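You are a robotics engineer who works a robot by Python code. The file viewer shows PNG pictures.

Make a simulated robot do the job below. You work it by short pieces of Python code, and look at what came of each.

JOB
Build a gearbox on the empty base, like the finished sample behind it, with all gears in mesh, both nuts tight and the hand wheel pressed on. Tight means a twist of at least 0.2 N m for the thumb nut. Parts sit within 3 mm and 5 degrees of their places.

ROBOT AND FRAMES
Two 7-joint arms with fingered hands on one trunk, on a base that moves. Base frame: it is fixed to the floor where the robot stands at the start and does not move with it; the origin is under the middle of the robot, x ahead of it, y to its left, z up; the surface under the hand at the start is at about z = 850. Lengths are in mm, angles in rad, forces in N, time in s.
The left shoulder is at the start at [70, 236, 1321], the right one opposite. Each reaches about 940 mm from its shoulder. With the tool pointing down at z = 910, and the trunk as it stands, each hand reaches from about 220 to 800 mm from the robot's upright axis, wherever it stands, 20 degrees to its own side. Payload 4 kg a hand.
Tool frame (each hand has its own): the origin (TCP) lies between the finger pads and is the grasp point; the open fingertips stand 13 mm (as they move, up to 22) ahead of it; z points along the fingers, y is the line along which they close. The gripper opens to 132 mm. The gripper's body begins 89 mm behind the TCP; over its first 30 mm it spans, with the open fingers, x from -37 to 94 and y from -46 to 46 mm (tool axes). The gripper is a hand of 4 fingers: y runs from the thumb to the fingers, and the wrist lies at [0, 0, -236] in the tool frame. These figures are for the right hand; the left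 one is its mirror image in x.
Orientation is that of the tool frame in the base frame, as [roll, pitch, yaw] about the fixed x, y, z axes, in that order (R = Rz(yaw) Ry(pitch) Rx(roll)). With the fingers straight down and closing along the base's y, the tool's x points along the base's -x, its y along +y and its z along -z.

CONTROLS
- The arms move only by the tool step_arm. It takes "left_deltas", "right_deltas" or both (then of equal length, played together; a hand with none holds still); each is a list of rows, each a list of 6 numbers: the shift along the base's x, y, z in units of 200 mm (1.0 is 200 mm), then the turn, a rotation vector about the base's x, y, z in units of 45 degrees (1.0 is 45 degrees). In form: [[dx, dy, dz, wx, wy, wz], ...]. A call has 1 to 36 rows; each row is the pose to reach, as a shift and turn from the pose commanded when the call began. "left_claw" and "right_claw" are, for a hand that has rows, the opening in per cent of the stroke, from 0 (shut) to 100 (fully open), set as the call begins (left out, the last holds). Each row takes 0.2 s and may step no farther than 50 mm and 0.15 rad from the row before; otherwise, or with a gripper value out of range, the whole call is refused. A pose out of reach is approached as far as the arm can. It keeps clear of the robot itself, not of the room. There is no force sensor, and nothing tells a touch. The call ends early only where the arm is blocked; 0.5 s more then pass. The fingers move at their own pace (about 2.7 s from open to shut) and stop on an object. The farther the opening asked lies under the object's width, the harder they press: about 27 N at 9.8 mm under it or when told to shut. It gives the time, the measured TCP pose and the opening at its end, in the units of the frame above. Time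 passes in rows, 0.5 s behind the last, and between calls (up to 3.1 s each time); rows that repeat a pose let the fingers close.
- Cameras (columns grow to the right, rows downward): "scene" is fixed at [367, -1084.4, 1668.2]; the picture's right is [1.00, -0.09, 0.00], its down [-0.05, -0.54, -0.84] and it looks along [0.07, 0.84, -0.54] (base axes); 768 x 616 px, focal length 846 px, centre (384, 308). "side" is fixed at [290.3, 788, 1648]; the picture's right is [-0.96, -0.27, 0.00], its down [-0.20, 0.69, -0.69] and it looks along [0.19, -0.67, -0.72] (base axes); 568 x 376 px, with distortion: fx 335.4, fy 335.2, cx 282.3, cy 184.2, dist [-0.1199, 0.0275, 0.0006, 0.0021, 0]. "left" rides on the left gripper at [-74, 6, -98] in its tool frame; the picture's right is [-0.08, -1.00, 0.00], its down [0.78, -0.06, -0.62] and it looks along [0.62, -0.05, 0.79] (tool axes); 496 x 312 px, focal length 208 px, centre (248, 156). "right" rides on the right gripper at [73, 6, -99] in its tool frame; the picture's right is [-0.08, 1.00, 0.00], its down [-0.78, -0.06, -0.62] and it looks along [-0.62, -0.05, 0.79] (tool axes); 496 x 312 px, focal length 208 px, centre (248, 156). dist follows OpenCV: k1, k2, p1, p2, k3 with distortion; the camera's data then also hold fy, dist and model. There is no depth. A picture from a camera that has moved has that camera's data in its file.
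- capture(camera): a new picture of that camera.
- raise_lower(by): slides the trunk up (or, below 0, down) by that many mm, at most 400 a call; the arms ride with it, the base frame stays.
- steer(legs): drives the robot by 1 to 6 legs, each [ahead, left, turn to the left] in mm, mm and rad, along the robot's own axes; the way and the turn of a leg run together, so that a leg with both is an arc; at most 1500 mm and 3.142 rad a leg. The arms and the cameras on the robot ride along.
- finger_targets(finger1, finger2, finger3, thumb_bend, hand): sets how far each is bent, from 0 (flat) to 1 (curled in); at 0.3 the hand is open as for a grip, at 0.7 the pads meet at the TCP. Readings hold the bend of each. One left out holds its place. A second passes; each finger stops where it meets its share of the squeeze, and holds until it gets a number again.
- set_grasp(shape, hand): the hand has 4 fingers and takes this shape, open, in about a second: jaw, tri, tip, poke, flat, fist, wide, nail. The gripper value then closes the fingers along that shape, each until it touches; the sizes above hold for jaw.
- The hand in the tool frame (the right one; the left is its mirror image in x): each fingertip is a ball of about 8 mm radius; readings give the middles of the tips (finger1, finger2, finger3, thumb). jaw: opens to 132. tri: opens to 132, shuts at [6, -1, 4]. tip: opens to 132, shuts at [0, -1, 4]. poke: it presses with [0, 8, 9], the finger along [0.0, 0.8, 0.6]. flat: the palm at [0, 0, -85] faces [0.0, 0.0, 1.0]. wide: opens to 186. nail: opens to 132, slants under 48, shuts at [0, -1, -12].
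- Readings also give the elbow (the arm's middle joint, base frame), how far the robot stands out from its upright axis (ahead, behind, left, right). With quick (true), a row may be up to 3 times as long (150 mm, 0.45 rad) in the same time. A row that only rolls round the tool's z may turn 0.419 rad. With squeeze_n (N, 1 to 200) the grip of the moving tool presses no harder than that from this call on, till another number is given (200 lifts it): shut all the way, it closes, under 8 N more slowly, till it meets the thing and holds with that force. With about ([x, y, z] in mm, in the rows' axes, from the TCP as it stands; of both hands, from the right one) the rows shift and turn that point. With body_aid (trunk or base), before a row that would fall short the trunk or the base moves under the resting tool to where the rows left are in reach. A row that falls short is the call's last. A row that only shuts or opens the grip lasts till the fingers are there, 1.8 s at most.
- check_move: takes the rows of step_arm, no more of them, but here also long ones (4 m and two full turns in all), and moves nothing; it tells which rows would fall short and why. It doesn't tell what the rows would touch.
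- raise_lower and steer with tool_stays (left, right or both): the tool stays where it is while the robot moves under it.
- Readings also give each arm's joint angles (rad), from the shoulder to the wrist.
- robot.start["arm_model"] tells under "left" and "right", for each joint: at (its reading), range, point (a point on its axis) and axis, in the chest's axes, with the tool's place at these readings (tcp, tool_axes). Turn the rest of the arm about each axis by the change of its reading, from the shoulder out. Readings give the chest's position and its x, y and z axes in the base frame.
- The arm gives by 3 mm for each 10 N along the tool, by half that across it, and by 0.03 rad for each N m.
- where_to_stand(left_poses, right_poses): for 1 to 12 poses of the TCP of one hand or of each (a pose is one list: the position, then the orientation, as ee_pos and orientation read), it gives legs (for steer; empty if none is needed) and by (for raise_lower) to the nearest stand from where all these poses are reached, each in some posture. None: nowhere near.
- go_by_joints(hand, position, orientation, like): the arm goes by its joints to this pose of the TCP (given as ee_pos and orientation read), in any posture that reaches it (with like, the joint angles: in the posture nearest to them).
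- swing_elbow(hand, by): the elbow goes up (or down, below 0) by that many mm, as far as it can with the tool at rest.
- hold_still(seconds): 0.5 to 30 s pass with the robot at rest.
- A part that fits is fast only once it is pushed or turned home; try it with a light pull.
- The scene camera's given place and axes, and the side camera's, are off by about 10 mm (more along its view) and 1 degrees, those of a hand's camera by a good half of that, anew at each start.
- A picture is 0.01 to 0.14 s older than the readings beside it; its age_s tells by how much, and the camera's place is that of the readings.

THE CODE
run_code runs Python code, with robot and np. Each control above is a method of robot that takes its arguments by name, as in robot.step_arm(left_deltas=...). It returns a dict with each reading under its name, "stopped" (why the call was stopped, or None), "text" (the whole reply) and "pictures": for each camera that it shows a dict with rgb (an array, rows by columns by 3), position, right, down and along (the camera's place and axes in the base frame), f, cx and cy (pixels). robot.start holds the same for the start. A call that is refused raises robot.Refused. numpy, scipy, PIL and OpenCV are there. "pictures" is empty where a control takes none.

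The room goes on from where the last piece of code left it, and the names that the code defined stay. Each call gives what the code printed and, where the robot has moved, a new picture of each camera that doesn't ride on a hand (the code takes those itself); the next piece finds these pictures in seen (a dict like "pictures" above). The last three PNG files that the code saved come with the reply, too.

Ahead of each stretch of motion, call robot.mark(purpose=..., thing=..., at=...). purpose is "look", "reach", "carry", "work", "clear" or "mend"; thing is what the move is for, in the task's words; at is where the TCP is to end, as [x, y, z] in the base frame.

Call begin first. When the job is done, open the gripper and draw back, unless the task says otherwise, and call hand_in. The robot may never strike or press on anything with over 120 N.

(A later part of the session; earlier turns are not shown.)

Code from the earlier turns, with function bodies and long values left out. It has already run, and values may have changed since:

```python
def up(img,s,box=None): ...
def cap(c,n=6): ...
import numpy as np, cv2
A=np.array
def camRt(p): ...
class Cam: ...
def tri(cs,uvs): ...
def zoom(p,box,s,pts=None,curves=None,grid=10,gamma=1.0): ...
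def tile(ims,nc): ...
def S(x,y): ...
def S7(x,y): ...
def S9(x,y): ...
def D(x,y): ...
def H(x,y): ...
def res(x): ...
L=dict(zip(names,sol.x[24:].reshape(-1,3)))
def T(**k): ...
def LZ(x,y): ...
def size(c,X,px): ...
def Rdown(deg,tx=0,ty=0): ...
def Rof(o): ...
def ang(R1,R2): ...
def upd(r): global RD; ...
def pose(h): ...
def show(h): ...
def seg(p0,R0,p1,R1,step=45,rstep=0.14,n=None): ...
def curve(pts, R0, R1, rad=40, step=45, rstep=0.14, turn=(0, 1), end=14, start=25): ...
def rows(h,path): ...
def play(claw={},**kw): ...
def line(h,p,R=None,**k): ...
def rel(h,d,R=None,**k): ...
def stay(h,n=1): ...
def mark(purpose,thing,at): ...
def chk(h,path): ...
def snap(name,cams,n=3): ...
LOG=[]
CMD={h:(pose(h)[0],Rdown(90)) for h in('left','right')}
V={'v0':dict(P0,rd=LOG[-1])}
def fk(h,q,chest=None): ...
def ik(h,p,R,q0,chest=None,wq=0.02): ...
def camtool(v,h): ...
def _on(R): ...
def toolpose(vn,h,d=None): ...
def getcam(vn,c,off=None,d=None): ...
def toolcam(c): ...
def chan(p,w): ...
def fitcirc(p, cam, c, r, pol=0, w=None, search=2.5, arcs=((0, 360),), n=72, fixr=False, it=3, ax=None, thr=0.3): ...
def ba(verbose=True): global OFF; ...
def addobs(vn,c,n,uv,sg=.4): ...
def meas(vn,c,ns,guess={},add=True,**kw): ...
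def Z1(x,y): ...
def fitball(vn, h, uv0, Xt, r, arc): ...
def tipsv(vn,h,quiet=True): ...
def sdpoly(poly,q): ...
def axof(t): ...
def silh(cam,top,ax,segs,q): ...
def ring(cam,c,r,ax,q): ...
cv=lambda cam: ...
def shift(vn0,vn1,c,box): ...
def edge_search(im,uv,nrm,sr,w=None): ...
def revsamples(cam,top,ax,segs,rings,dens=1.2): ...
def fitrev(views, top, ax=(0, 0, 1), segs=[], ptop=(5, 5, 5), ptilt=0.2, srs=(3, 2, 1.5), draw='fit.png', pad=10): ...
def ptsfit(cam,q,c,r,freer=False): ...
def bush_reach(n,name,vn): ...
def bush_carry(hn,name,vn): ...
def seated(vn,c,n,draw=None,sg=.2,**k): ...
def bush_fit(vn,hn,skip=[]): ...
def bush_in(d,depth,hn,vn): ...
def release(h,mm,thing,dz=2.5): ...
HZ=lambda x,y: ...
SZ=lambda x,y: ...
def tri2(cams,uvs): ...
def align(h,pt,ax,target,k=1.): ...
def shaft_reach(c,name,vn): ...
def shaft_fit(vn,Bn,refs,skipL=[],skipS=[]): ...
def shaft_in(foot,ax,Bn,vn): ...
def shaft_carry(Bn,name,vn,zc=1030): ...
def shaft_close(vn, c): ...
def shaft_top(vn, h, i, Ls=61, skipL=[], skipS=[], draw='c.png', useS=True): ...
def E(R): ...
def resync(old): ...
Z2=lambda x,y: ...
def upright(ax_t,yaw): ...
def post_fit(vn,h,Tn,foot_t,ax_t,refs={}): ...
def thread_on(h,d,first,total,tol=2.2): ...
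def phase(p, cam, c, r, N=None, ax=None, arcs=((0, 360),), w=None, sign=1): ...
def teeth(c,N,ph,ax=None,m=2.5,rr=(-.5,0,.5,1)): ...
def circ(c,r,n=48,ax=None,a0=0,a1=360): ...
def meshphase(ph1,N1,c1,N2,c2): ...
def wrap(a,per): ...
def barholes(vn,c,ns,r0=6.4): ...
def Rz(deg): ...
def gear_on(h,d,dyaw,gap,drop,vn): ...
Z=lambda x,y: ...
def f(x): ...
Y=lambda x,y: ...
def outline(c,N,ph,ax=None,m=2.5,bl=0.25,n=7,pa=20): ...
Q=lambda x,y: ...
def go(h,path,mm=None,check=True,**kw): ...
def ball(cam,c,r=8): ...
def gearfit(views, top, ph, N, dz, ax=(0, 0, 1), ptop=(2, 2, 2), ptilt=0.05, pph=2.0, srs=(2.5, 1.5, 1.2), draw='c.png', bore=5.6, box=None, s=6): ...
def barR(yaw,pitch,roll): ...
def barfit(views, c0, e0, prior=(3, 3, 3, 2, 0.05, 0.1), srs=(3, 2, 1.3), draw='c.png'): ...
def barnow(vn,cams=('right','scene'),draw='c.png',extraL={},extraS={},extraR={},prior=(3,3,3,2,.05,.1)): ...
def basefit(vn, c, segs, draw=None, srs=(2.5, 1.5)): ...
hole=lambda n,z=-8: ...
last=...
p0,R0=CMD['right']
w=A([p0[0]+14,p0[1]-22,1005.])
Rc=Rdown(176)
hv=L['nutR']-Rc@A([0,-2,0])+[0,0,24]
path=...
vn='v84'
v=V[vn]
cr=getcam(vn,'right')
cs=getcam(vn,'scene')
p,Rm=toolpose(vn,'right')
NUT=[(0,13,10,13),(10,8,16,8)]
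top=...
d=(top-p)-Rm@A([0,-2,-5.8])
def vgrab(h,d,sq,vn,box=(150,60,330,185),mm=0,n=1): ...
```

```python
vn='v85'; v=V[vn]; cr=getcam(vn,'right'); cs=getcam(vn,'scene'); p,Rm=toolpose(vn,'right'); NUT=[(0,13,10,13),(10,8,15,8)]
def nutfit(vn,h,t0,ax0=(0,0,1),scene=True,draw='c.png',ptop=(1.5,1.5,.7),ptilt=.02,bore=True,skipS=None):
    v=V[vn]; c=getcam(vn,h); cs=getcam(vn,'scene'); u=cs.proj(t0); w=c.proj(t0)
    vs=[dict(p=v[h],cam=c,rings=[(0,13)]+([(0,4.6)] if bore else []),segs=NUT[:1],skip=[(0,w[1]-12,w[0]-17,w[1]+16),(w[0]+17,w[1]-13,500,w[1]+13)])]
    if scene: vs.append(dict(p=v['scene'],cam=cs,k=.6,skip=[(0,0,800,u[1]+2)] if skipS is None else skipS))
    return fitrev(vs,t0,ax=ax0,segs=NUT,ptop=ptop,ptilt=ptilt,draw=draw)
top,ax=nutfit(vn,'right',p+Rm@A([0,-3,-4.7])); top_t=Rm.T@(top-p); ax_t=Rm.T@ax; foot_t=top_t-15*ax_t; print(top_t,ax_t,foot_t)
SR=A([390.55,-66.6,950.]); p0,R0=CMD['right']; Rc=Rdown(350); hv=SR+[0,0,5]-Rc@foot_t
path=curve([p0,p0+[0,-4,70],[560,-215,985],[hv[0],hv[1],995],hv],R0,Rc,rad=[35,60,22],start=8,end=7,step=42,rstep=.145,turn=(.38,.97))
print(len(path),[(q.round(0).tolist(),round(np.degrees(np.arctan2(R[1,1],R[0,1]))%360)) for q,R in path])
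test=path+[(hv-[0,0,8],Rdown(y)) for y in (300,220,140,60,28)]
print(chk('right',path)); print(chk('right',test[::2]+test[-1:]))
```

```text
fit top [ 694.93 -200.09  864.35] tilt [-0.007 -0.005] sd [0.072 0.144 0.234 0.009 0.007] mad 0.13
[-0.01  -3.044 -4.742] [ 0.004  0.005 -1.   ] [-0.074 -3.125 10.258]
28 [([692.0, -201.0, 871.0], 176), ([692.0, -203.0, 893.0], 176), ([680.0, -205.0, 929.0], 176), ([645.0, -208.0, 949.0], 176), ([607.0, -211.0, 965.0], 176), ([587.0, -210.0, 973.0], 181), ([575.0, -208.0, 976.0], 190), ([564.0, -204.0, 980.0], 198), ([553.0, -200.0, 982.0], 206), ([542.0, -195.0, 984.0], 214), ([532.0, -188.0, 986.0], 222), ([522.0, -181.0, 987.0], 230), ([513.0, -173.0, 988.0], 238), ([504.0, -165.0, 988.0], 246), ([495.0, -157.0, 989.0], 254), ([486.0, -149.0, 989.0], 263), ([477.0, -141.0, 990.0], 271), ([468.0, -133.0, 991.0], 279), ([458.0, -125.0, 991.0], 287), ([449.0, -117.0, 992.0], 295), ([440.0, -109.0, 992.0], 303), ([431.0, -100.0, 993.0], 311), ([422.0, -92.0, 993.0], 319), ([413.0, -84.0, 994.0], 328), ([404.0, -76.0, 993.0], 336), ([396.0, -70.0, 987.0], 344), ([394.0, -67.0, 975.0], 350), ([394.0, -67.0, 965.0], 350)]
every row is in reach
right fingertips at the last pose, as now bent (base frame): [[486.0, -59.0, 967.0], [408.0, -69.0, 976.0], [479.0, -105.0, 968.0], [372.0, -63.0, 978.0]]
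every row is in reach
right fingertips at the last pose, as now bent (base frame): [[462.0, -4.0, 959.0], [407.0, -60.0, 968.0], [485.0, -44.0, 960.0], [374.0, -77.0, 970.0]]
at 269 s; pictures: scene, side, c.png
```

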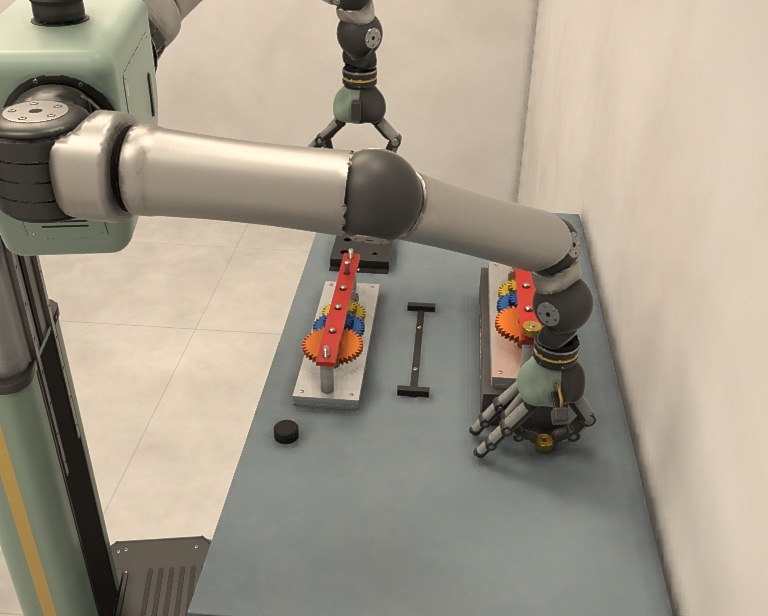

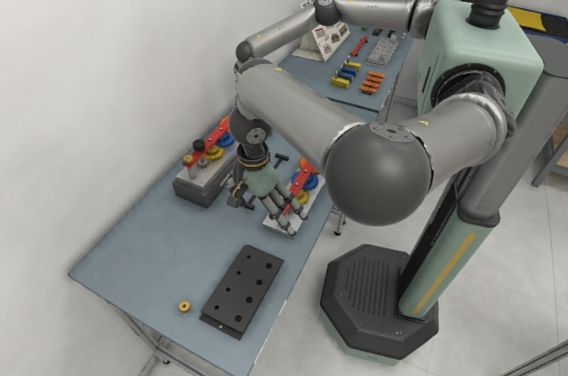

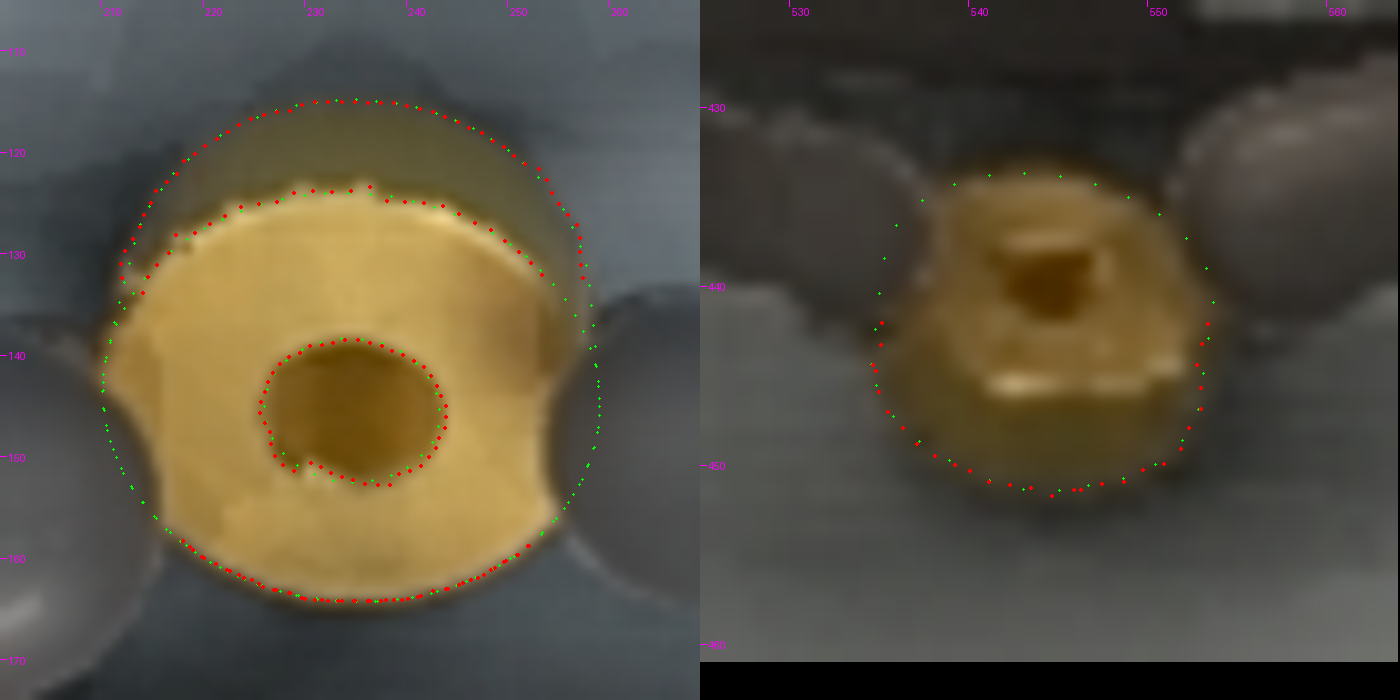

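```python
mark('carry','right thumb nut',hv-[0,0,6]); go('right',path)
v=snap('v86',['right','scene'],4); cr=getcam('v86','right')
zoom(v['right'],(0,0,496,312),3,grid=20,pts=[cr.proj(x) for x in(SR,L['cNR'],L['cFR'],L['wheel'],L['T4'])]).save('a.png')
u=cs.proj(hv); zoom(v['scene'],(u[0]-45,u[1]-30,u[0]+45,u[1]+50),11,gamma=.7).save('b.png')
```

```text
t 275.0 right [393.5 -65.6 964.9] cmd [393.64 -67.07 965.26] err [-0.1  1.5 -0.4] rot err [-0.001 -0.001  0.004] gap 16.1 stop None
   tips [[23.1, 83.9, 2.5], [0.3, 14.8, -10.5], [-23.1, 78.2, 3.4], [0.3, -21.2, -12.3]] bend [0.18, 0.71, 0.26, 0.52] q [1.983, 0.286, -2.171, 2.241, -0.963, 0.033, -2.698]
at 275 s; pictures: scene, side, a.png, b.png
```

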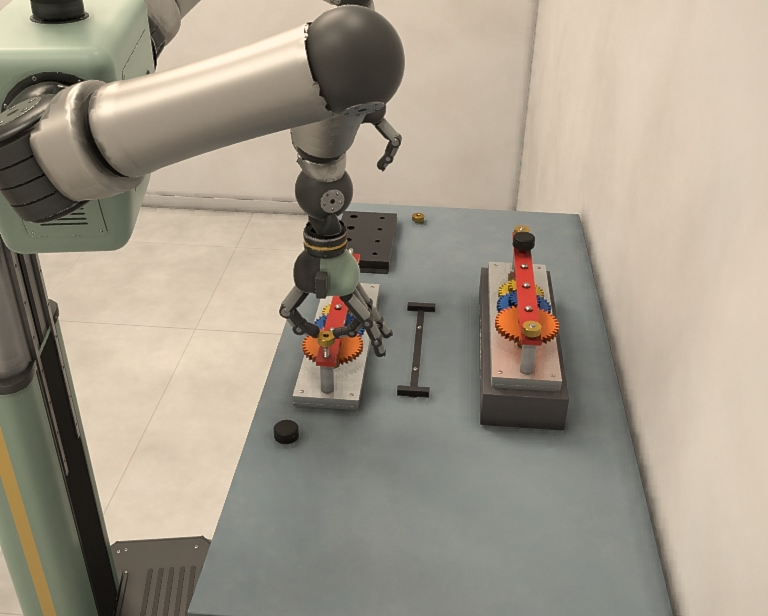

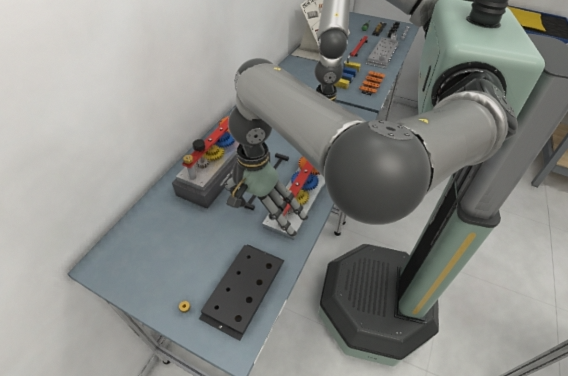

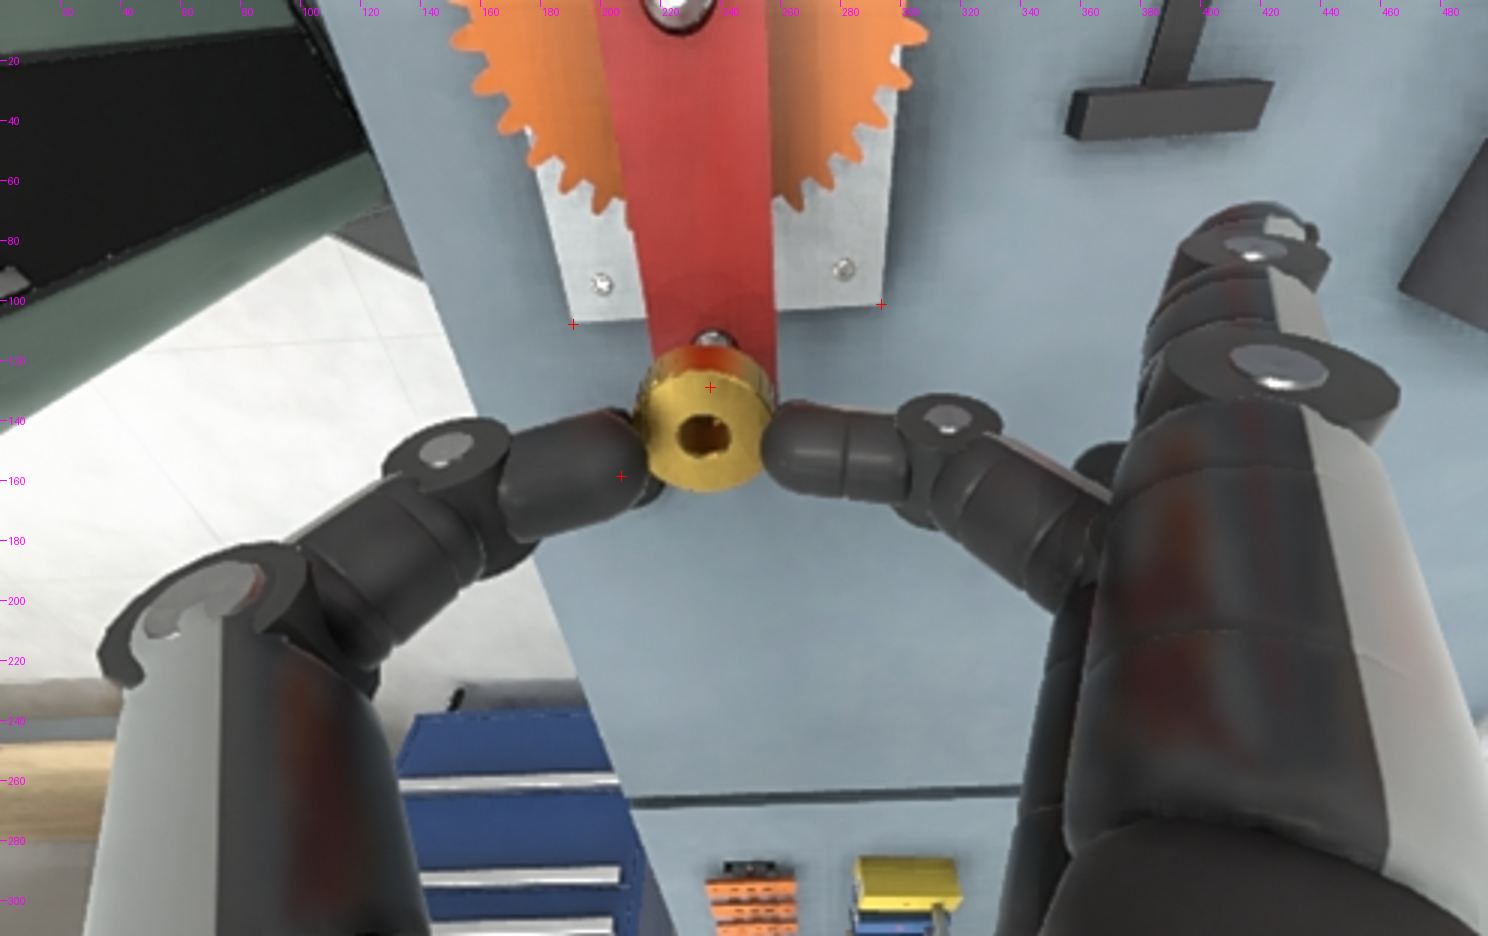

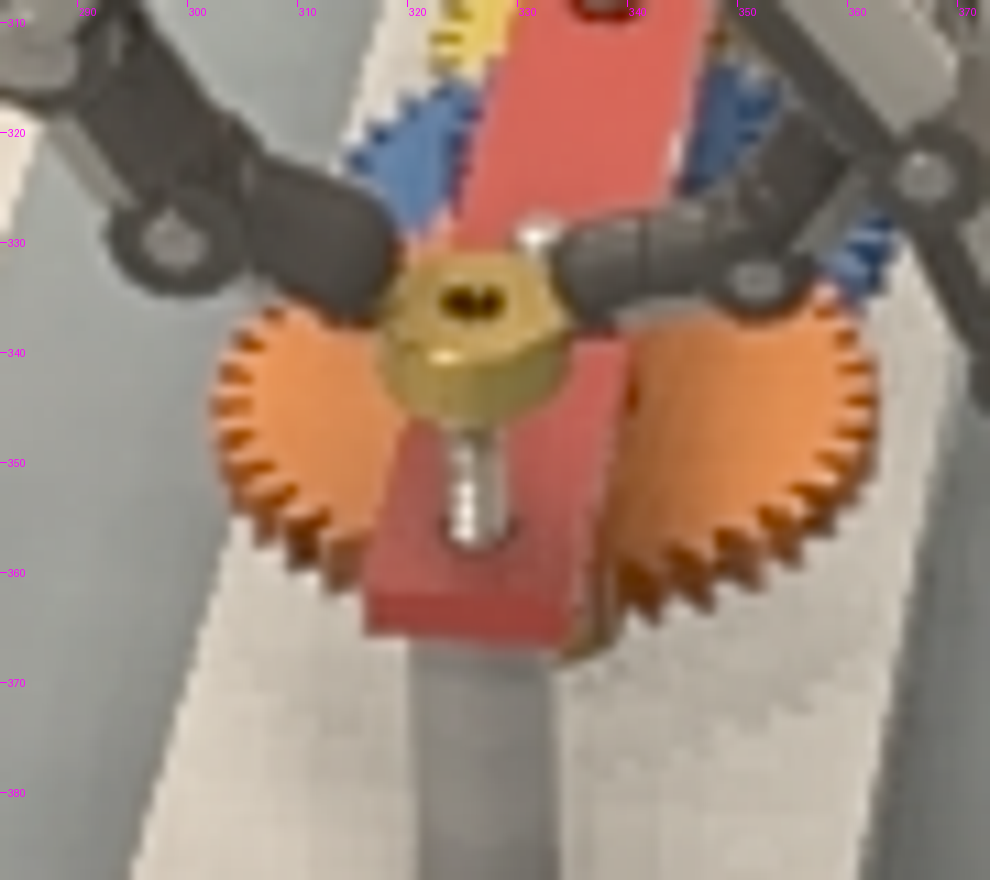

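```python
vn='v86'; v=V[vn]
basefit(vn,'right',[('cNR','cNL',.005,.15),('cFR','cFL',.005,.15),('cNR','cFR',.02,.22),('cNR','cFR',.68,.98)],'a.png')
cr=getcam(vn,'right'); p,Rm=toolpose(vn,'right')
top,ax=nutfit(vn,'right',p+Rm@top_t,ax0=Rm@ax_t,skipS=[(0,328,320,338),(331,328,400,339)]); foot=top-15*ax
print('in tool',Rm.T@(top-p),'foot-SR',foot-SR)
zoom(v['right'],(205,95,270,170),13,gamma=.7,curves=[cr.proj(circ(A([*SR[:2],934]),5.3,60)),cr.proj(circ(A([*SR[:2],934]),4,60))]).save('b.png')
```

```text
v86 right d [-0.02 -0.04  0.24] [0.  0.1 0.2] mad 0.17 56
fit top [390.46 -65.3  969.31] tilt [0.015 0.003] sd [0.071 0.096 0.146 0.009 0.007] mad 0.21
in tool [-0.184 -3.023 -4.181] foot-SR [-0.313  1.258  4.314]
at 275 s; pictures: a.png, c.png, b.png
```

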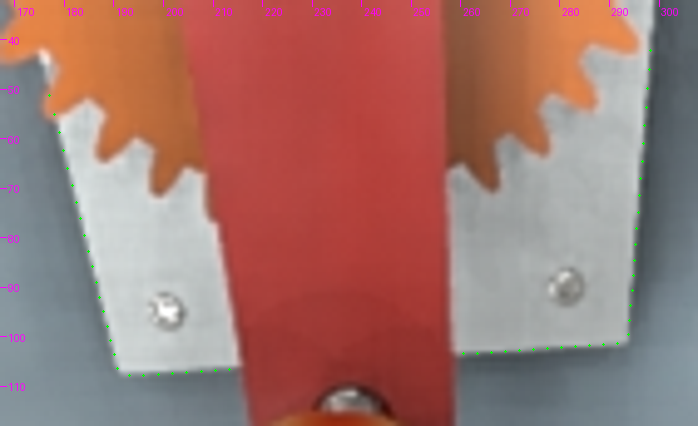

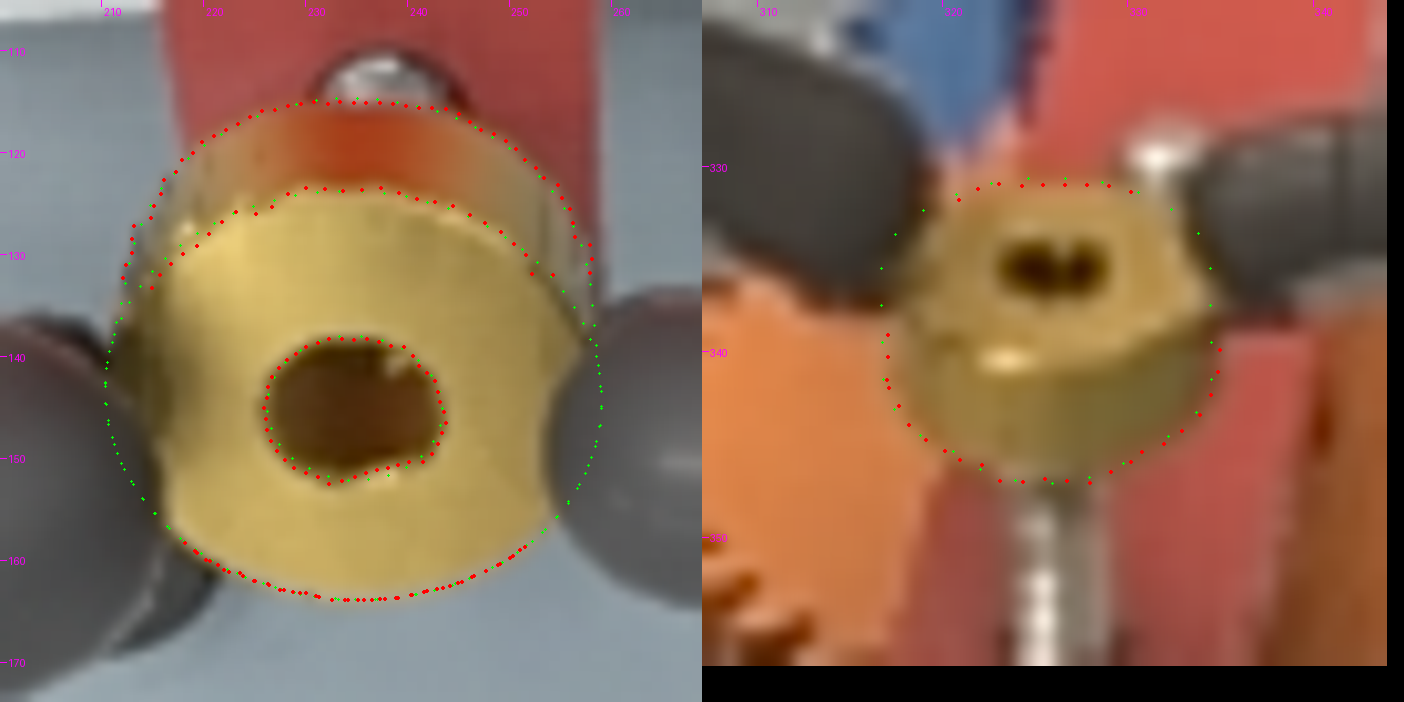

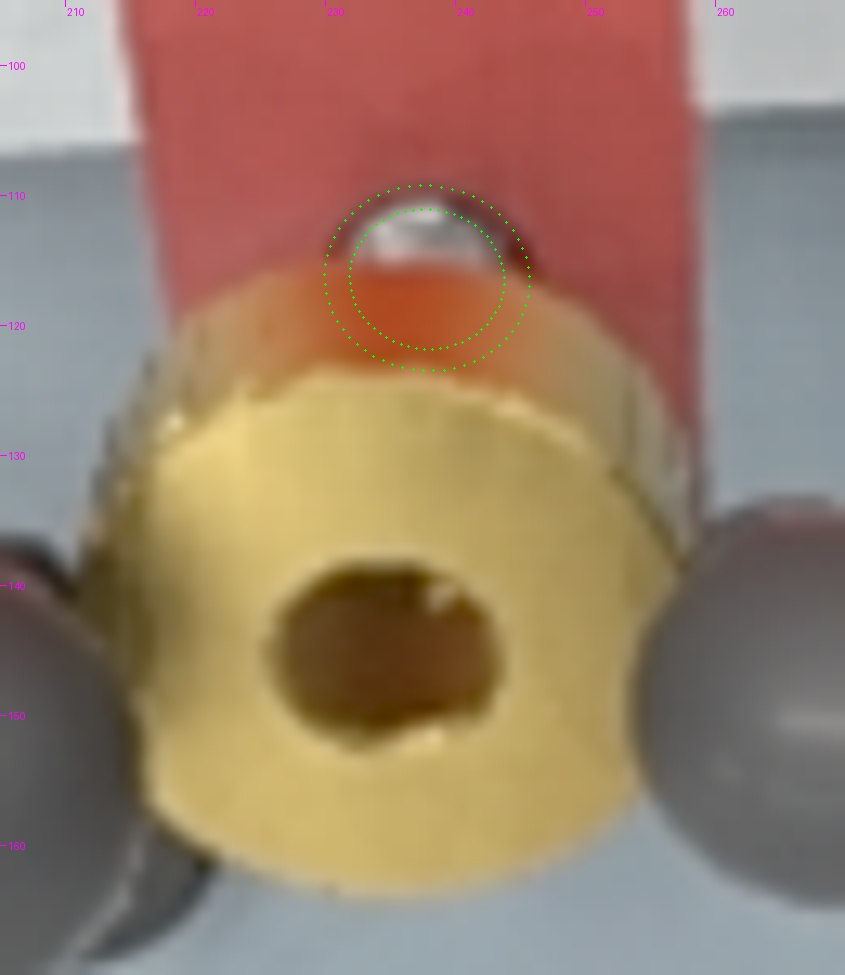

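```python
p0,R0=CMD['right']; q=p0+[.2,-1.2,0]
go('right',[(q-[0,0,z],R0) for z in(1.5,3.5,5.5,7.5)])
def nutnow(vn,h,S,scene=True,**k):
    v=snap(vn,[h,'scene'],3); p,Rm=toolpose(vn,h); t0=p+Rm@top_t; u=getcam(vn,'scene').proj(t0)
    top,ax=nutfit(vn,h,t0,scene=scene,**k); print('in tool',(Rm.T@(top-p)).round(2),'top-stud',(top-S).round(2)); return top,ax
top,ax=nutnow('v87','right',SR)
```

```text
t 276.1 right [393.5 -68.1 958.6] cmd [393.84 -68.27 957.76] err [-0.3  0.2  0.8] rot err [-0.003 -0.     0.004] gap 16.1 stop None
   tips [[23.1, 83.9, 2.5], [0.3, 14.8, -10.5], [-23.1, 78.2, 3.4], [0.3, -21.2, -12.3]] bend [0.18, 0.71, 0.26, 0.52] q [1.967, 0.288, -2.183, 2.234, -0.96, 0.017, -2.707]
fit top [390.54 -67.53 963.12] tilt [ 0.012 -0.005] sd [0.072 0.112 0.18  0.009 0.007] mad 0.17
in tool [ 0.05 -3.01 -4.52] top-stud [-0.01 -0.93 13.12]
at 276 s; pictures: scene, side, c.png
```

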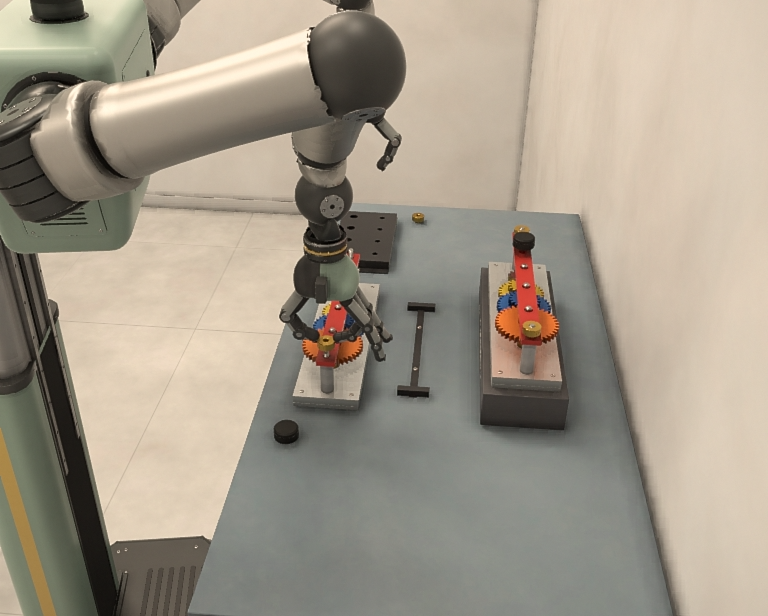

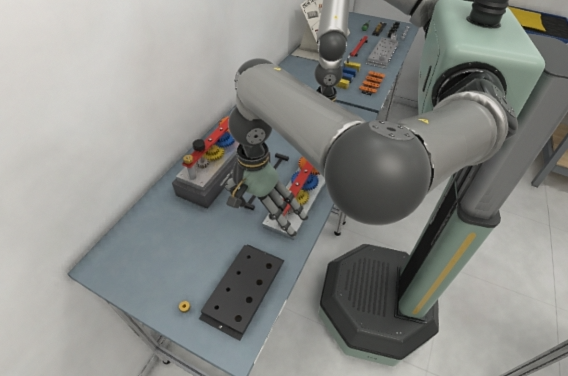

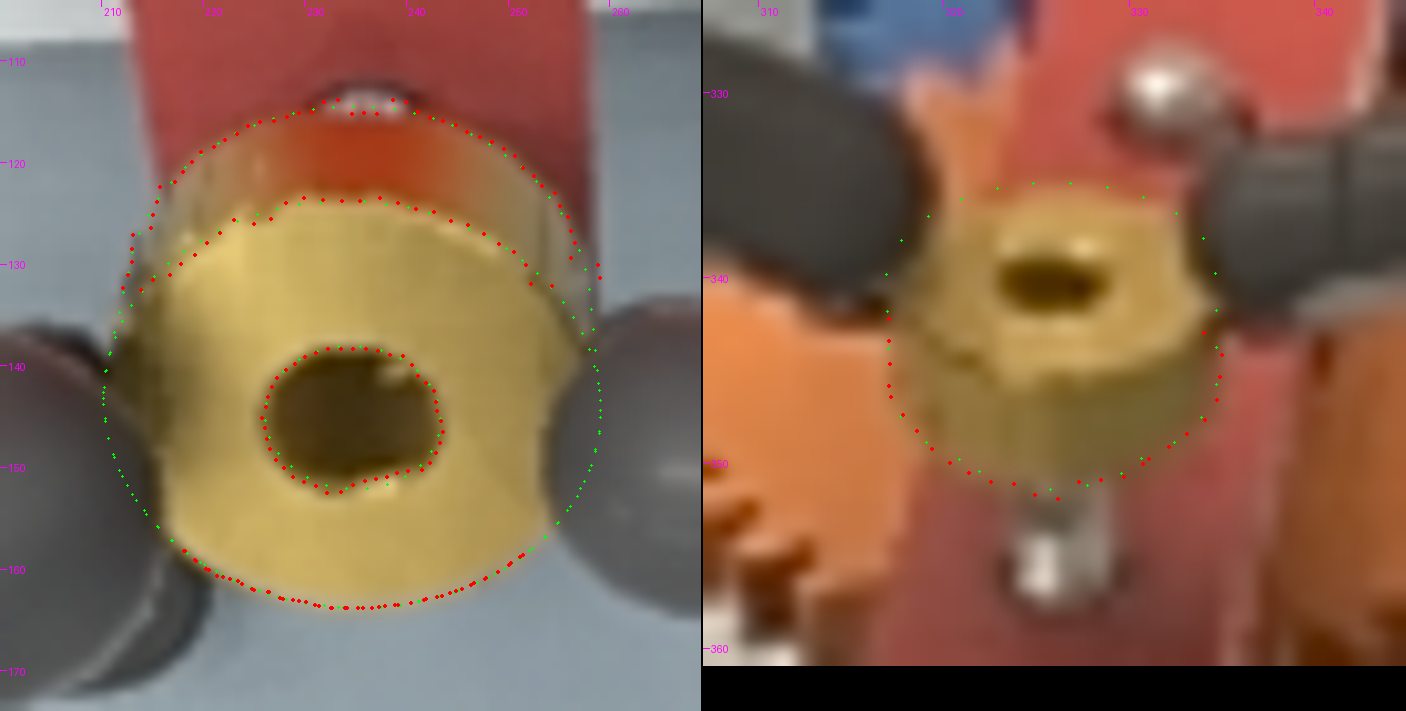

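```python
p0,R0=CMD['right']
go('right',[(p0+[0,.4,-z],R0) for z in(1.3,2.6)])
top,ax=nutnow('v88','right',SR)
```

```text
t 276.7 right [394.  -66.5 955.2] cmd [393.84 -67.87 955.16] err [0.2 1.4 0. ] rot err [-0.003 -0.001  0.004] gap 16.1 stop None
   tips [[23.1, 83.9, 2.5], [0.3, 14.8, -10.5], [-23.1, 78.2, 3.4], [0.3, -21.2, -12.3]] bend [0.18, 0.71, 0.26, 0.52] q [1.962, 0.284, -2.185, 2.231, -0.958, 0.01, -2.709]
fit top [390.97 -66.04 959.52] tilt [ 0.012 -0.001] sd [0.071 0.107 0.171 0.009 0.007] mad 0.16
in tool [-0.07 -3.06 -4.33] top-stud [0.42 0.56 9.52]
at 277 s; pictures: scene, side, c.png
```

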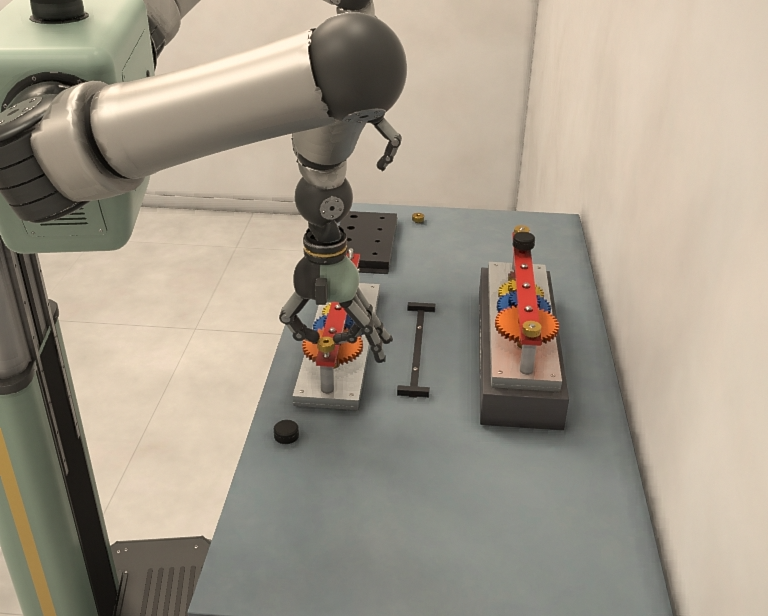

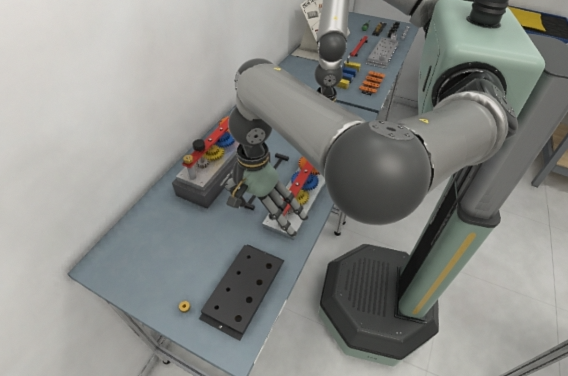

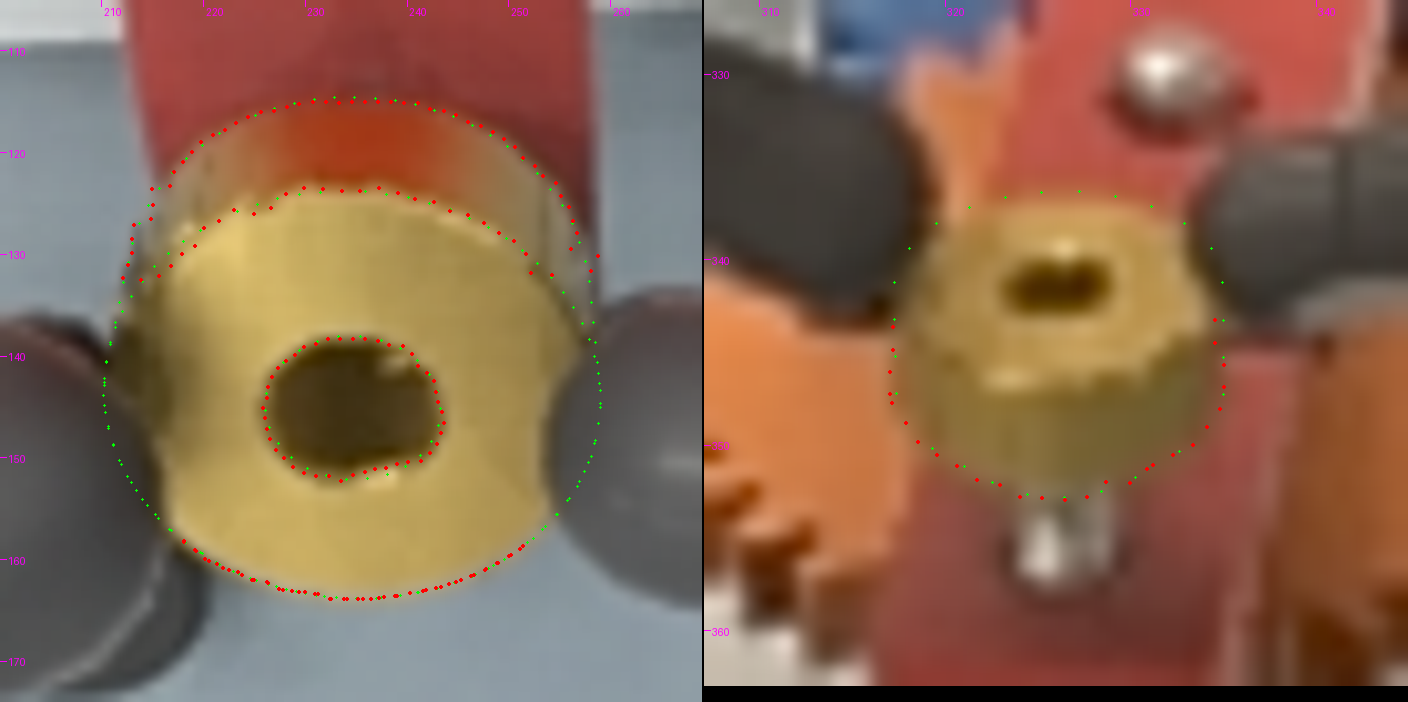

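```python
p0,R0=CMD['right']
go('right',[(p0+[0,0,-z],R0) for z in(1.8,3.5)])
top,ax=nutnow('v89','right',SR)
```

```text
t 277.4 right [393.4 -67.7 951.1] cmd [393.84 -67.87 951.66] err [-0.4  0.2 -0.6] rot err [-0.003 -0.001  0.004] gap 16.1 stop None
   tips [[23.1, 83.9, 2.5], [0.3, 14.8, -10.5], [-23.1, 78.2, 3.4], [0.3, -21.2, -12.3]] bend [0.18, 0.71, 0.26, 0.52] q [1.951, 0.283, -2.19, 2.225, -0.955, 0.002, -2.712]
fit top [390.44 -67.01 955.7 ] tilt [0.007 0.004] sd [0.069 0.107 0.175 0.009 0.007] mad 0.13
in tool [ 0.16 -3.03 -4.61] top-stud [-0.11 -0.41  5.7 ]
at 277 s; pictures: scene, side, c.png
```

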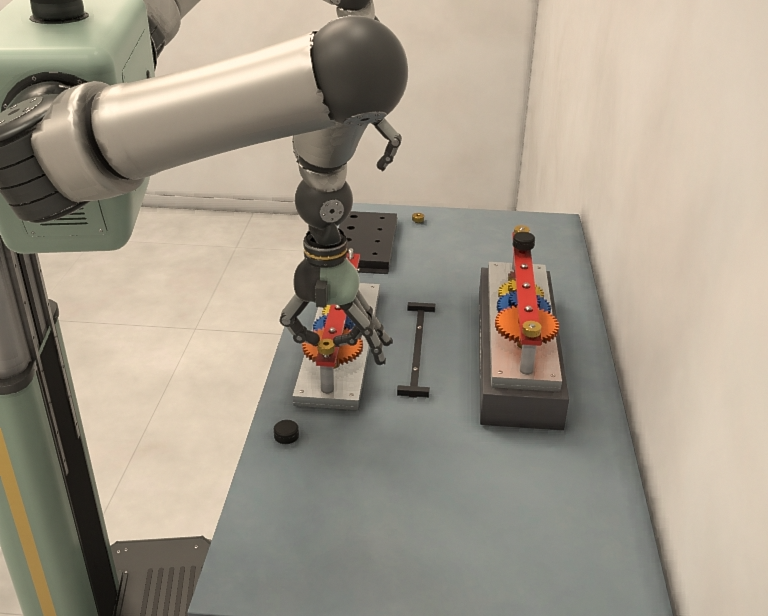

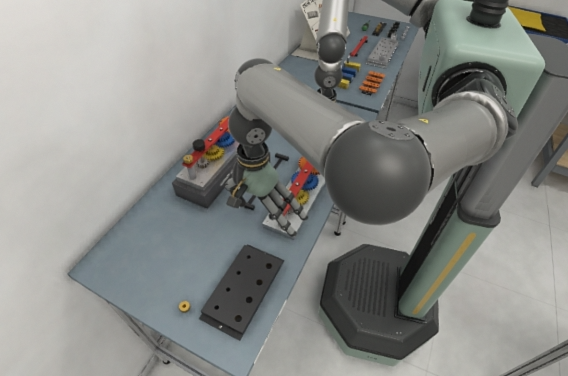

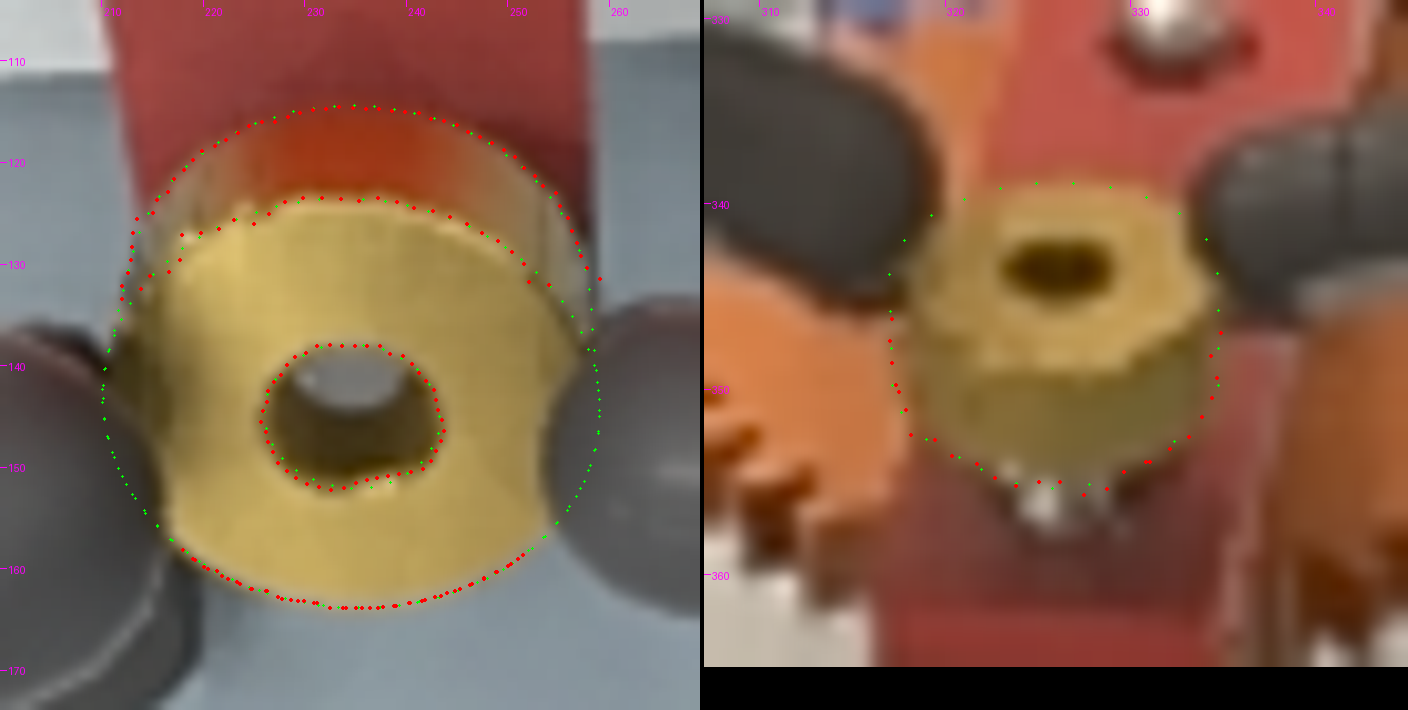

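```python
p0,R0=CMD['right']
go('right',[(p0+[0,0,-z],R0) for z in(1.8,3.5)])
top,ax=nutnow('v90','right',SR,bore=False)
```

```text
t 278.0 right [394.4 -67.2 949.9] cmd [393.84 -67.87 948.16] err [0.6 0.7 1.7] rot err [-0.003 -0.001  0.004] gap 16.0 stop None
   tips [[23.1, 83.9, 2.5], [0.3, 14.8, -10.5], [-23.1, 78.2, 3.4], [0.3, -21.2, -12.3]] bend [0.18, 0.72, 0.26, 0.52] q [1.946, 0.279, -2.192, 2.224, -0.955, -0.003, -2.712]
fit top [391.41 -66.83 953.69] tilt [ 0.016 -0.003] sd [0.096 0.111 0.181 0.01  0.007] mad 0.16
in tool [-0.15 -3.   -3.8 ] top-stud [ 0.86 -0.23  3.69]
at 278 s; pictures: scene, side, c.png
```

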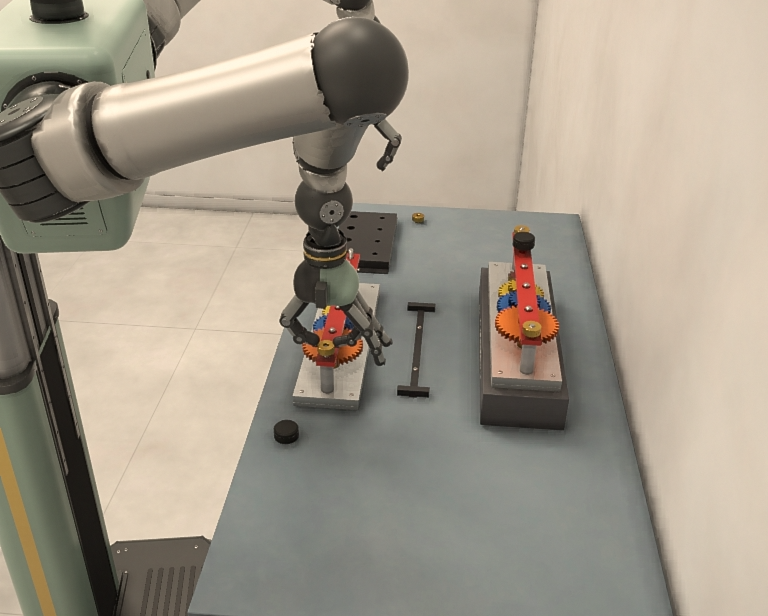

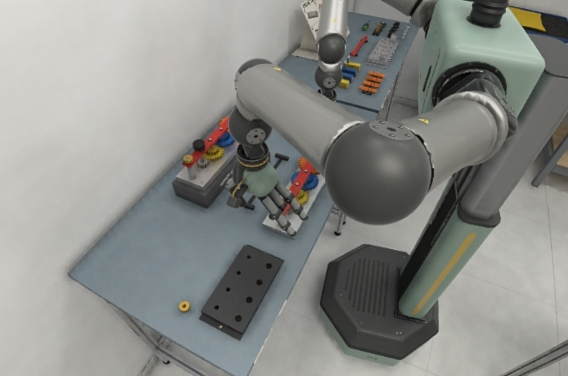

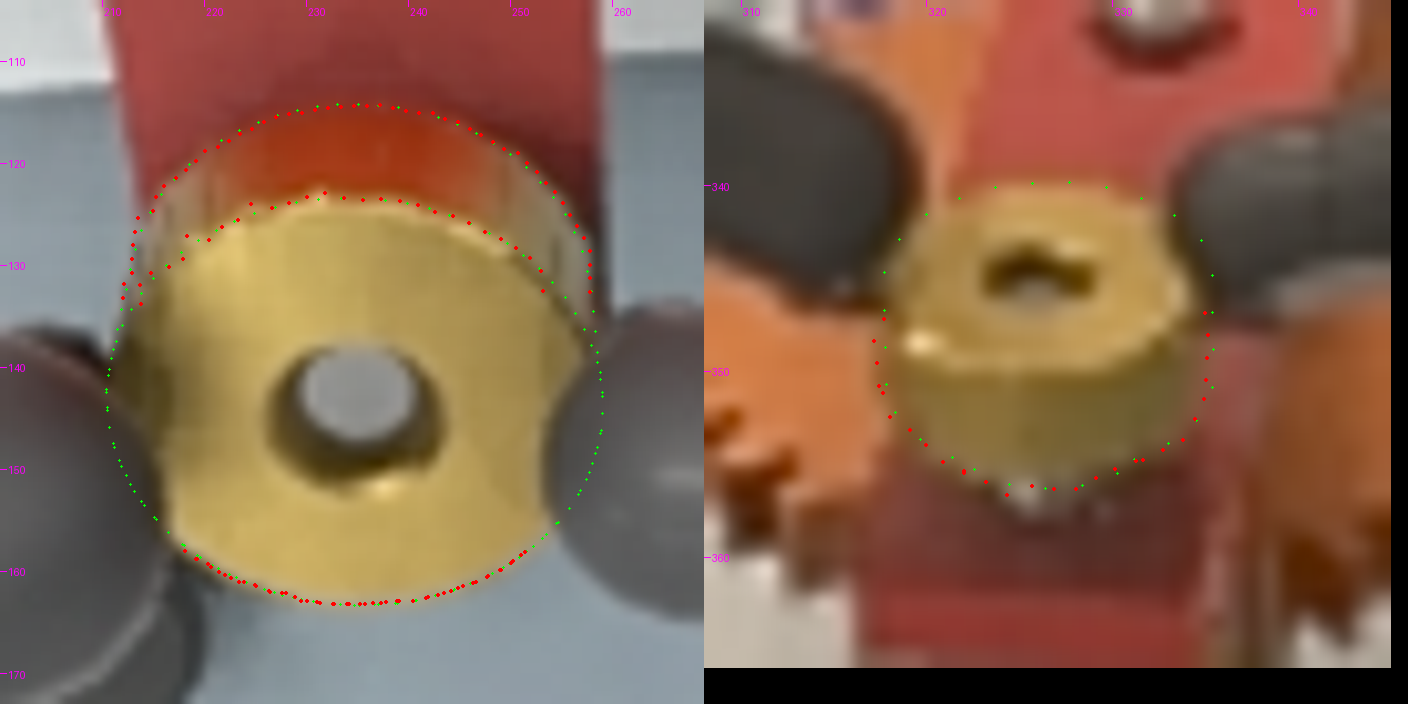

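```python
def yawof(R): return np.degrees(np.arctan2(R[1,1],R[0,1]))%360
def spin(h,deg,dz,off,step=20.,ease=True,off1=None):
    # rows that turn the hand by deg about the upright axis through the tool point off
    p0,R0=CMD[h]; off=A([*off,0.]); c=p0+R0@off; off1=off if off1 is None else A([*off1,0.])
    n=int(np.ceil(abs(deg)/step))+(1 if ease else 0); w=np.ones(n)
    if ease and n>2: w[0]=w[-1]=.5
    f=np.cumsum(w)/w.sum(); out=[]
    for k in f:
        R=Rz(deg*k)@R0; out.append((c-R@(off+(off1-off)*k)+[0,0,dz*k],R))
    return out
def turn(h,path,**kw):
    try: return go(h,path,**kw)
    except robot.Refused as e:
        print('refused:',str(e)[:160]); return go(h,path,quick=True,**kw)
def depth(vn,h,draw='a.png'):
    v=V[vn]; u=getcam(vn,'scene').proj(pose(h)[0])
    tile([zoom(v[h],(195,100,280,180),9,gamma=.7),zoom(v['scene'],(u[0]-32,u[1]-25,u[0]+32,u[1]+35),12,gamma=.7)],2).save(draw)
path=spin('right',-230,-1.6,(0,-3.0)); mark('work','right thumb nut',path[-1][0])
turn('right',path)
snap('v91',['right','scene'],3); depth('v91','right')
```

```text
t 281.0 right [388.1 -65.2 948.4] cmd [389.39 -64.75 946.56] err [-1.3 -0.4  1.8] rot err [-0.006  0.002  0.001] gap 16.5 stop None
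   tips [[23.1, 83.9, 2.5], [0.3, 14.8, -10.5], [-23.1, 78.2, 3.4], [0.3, -21.2, -12.3]] bend [0.18, 0.71, 0.26, 0.52] q [1.712, 0.379, -1.939, 2.203, -1.243, -0.075, 1.262]
at 281 s; pictures: scene, side, a.png
```

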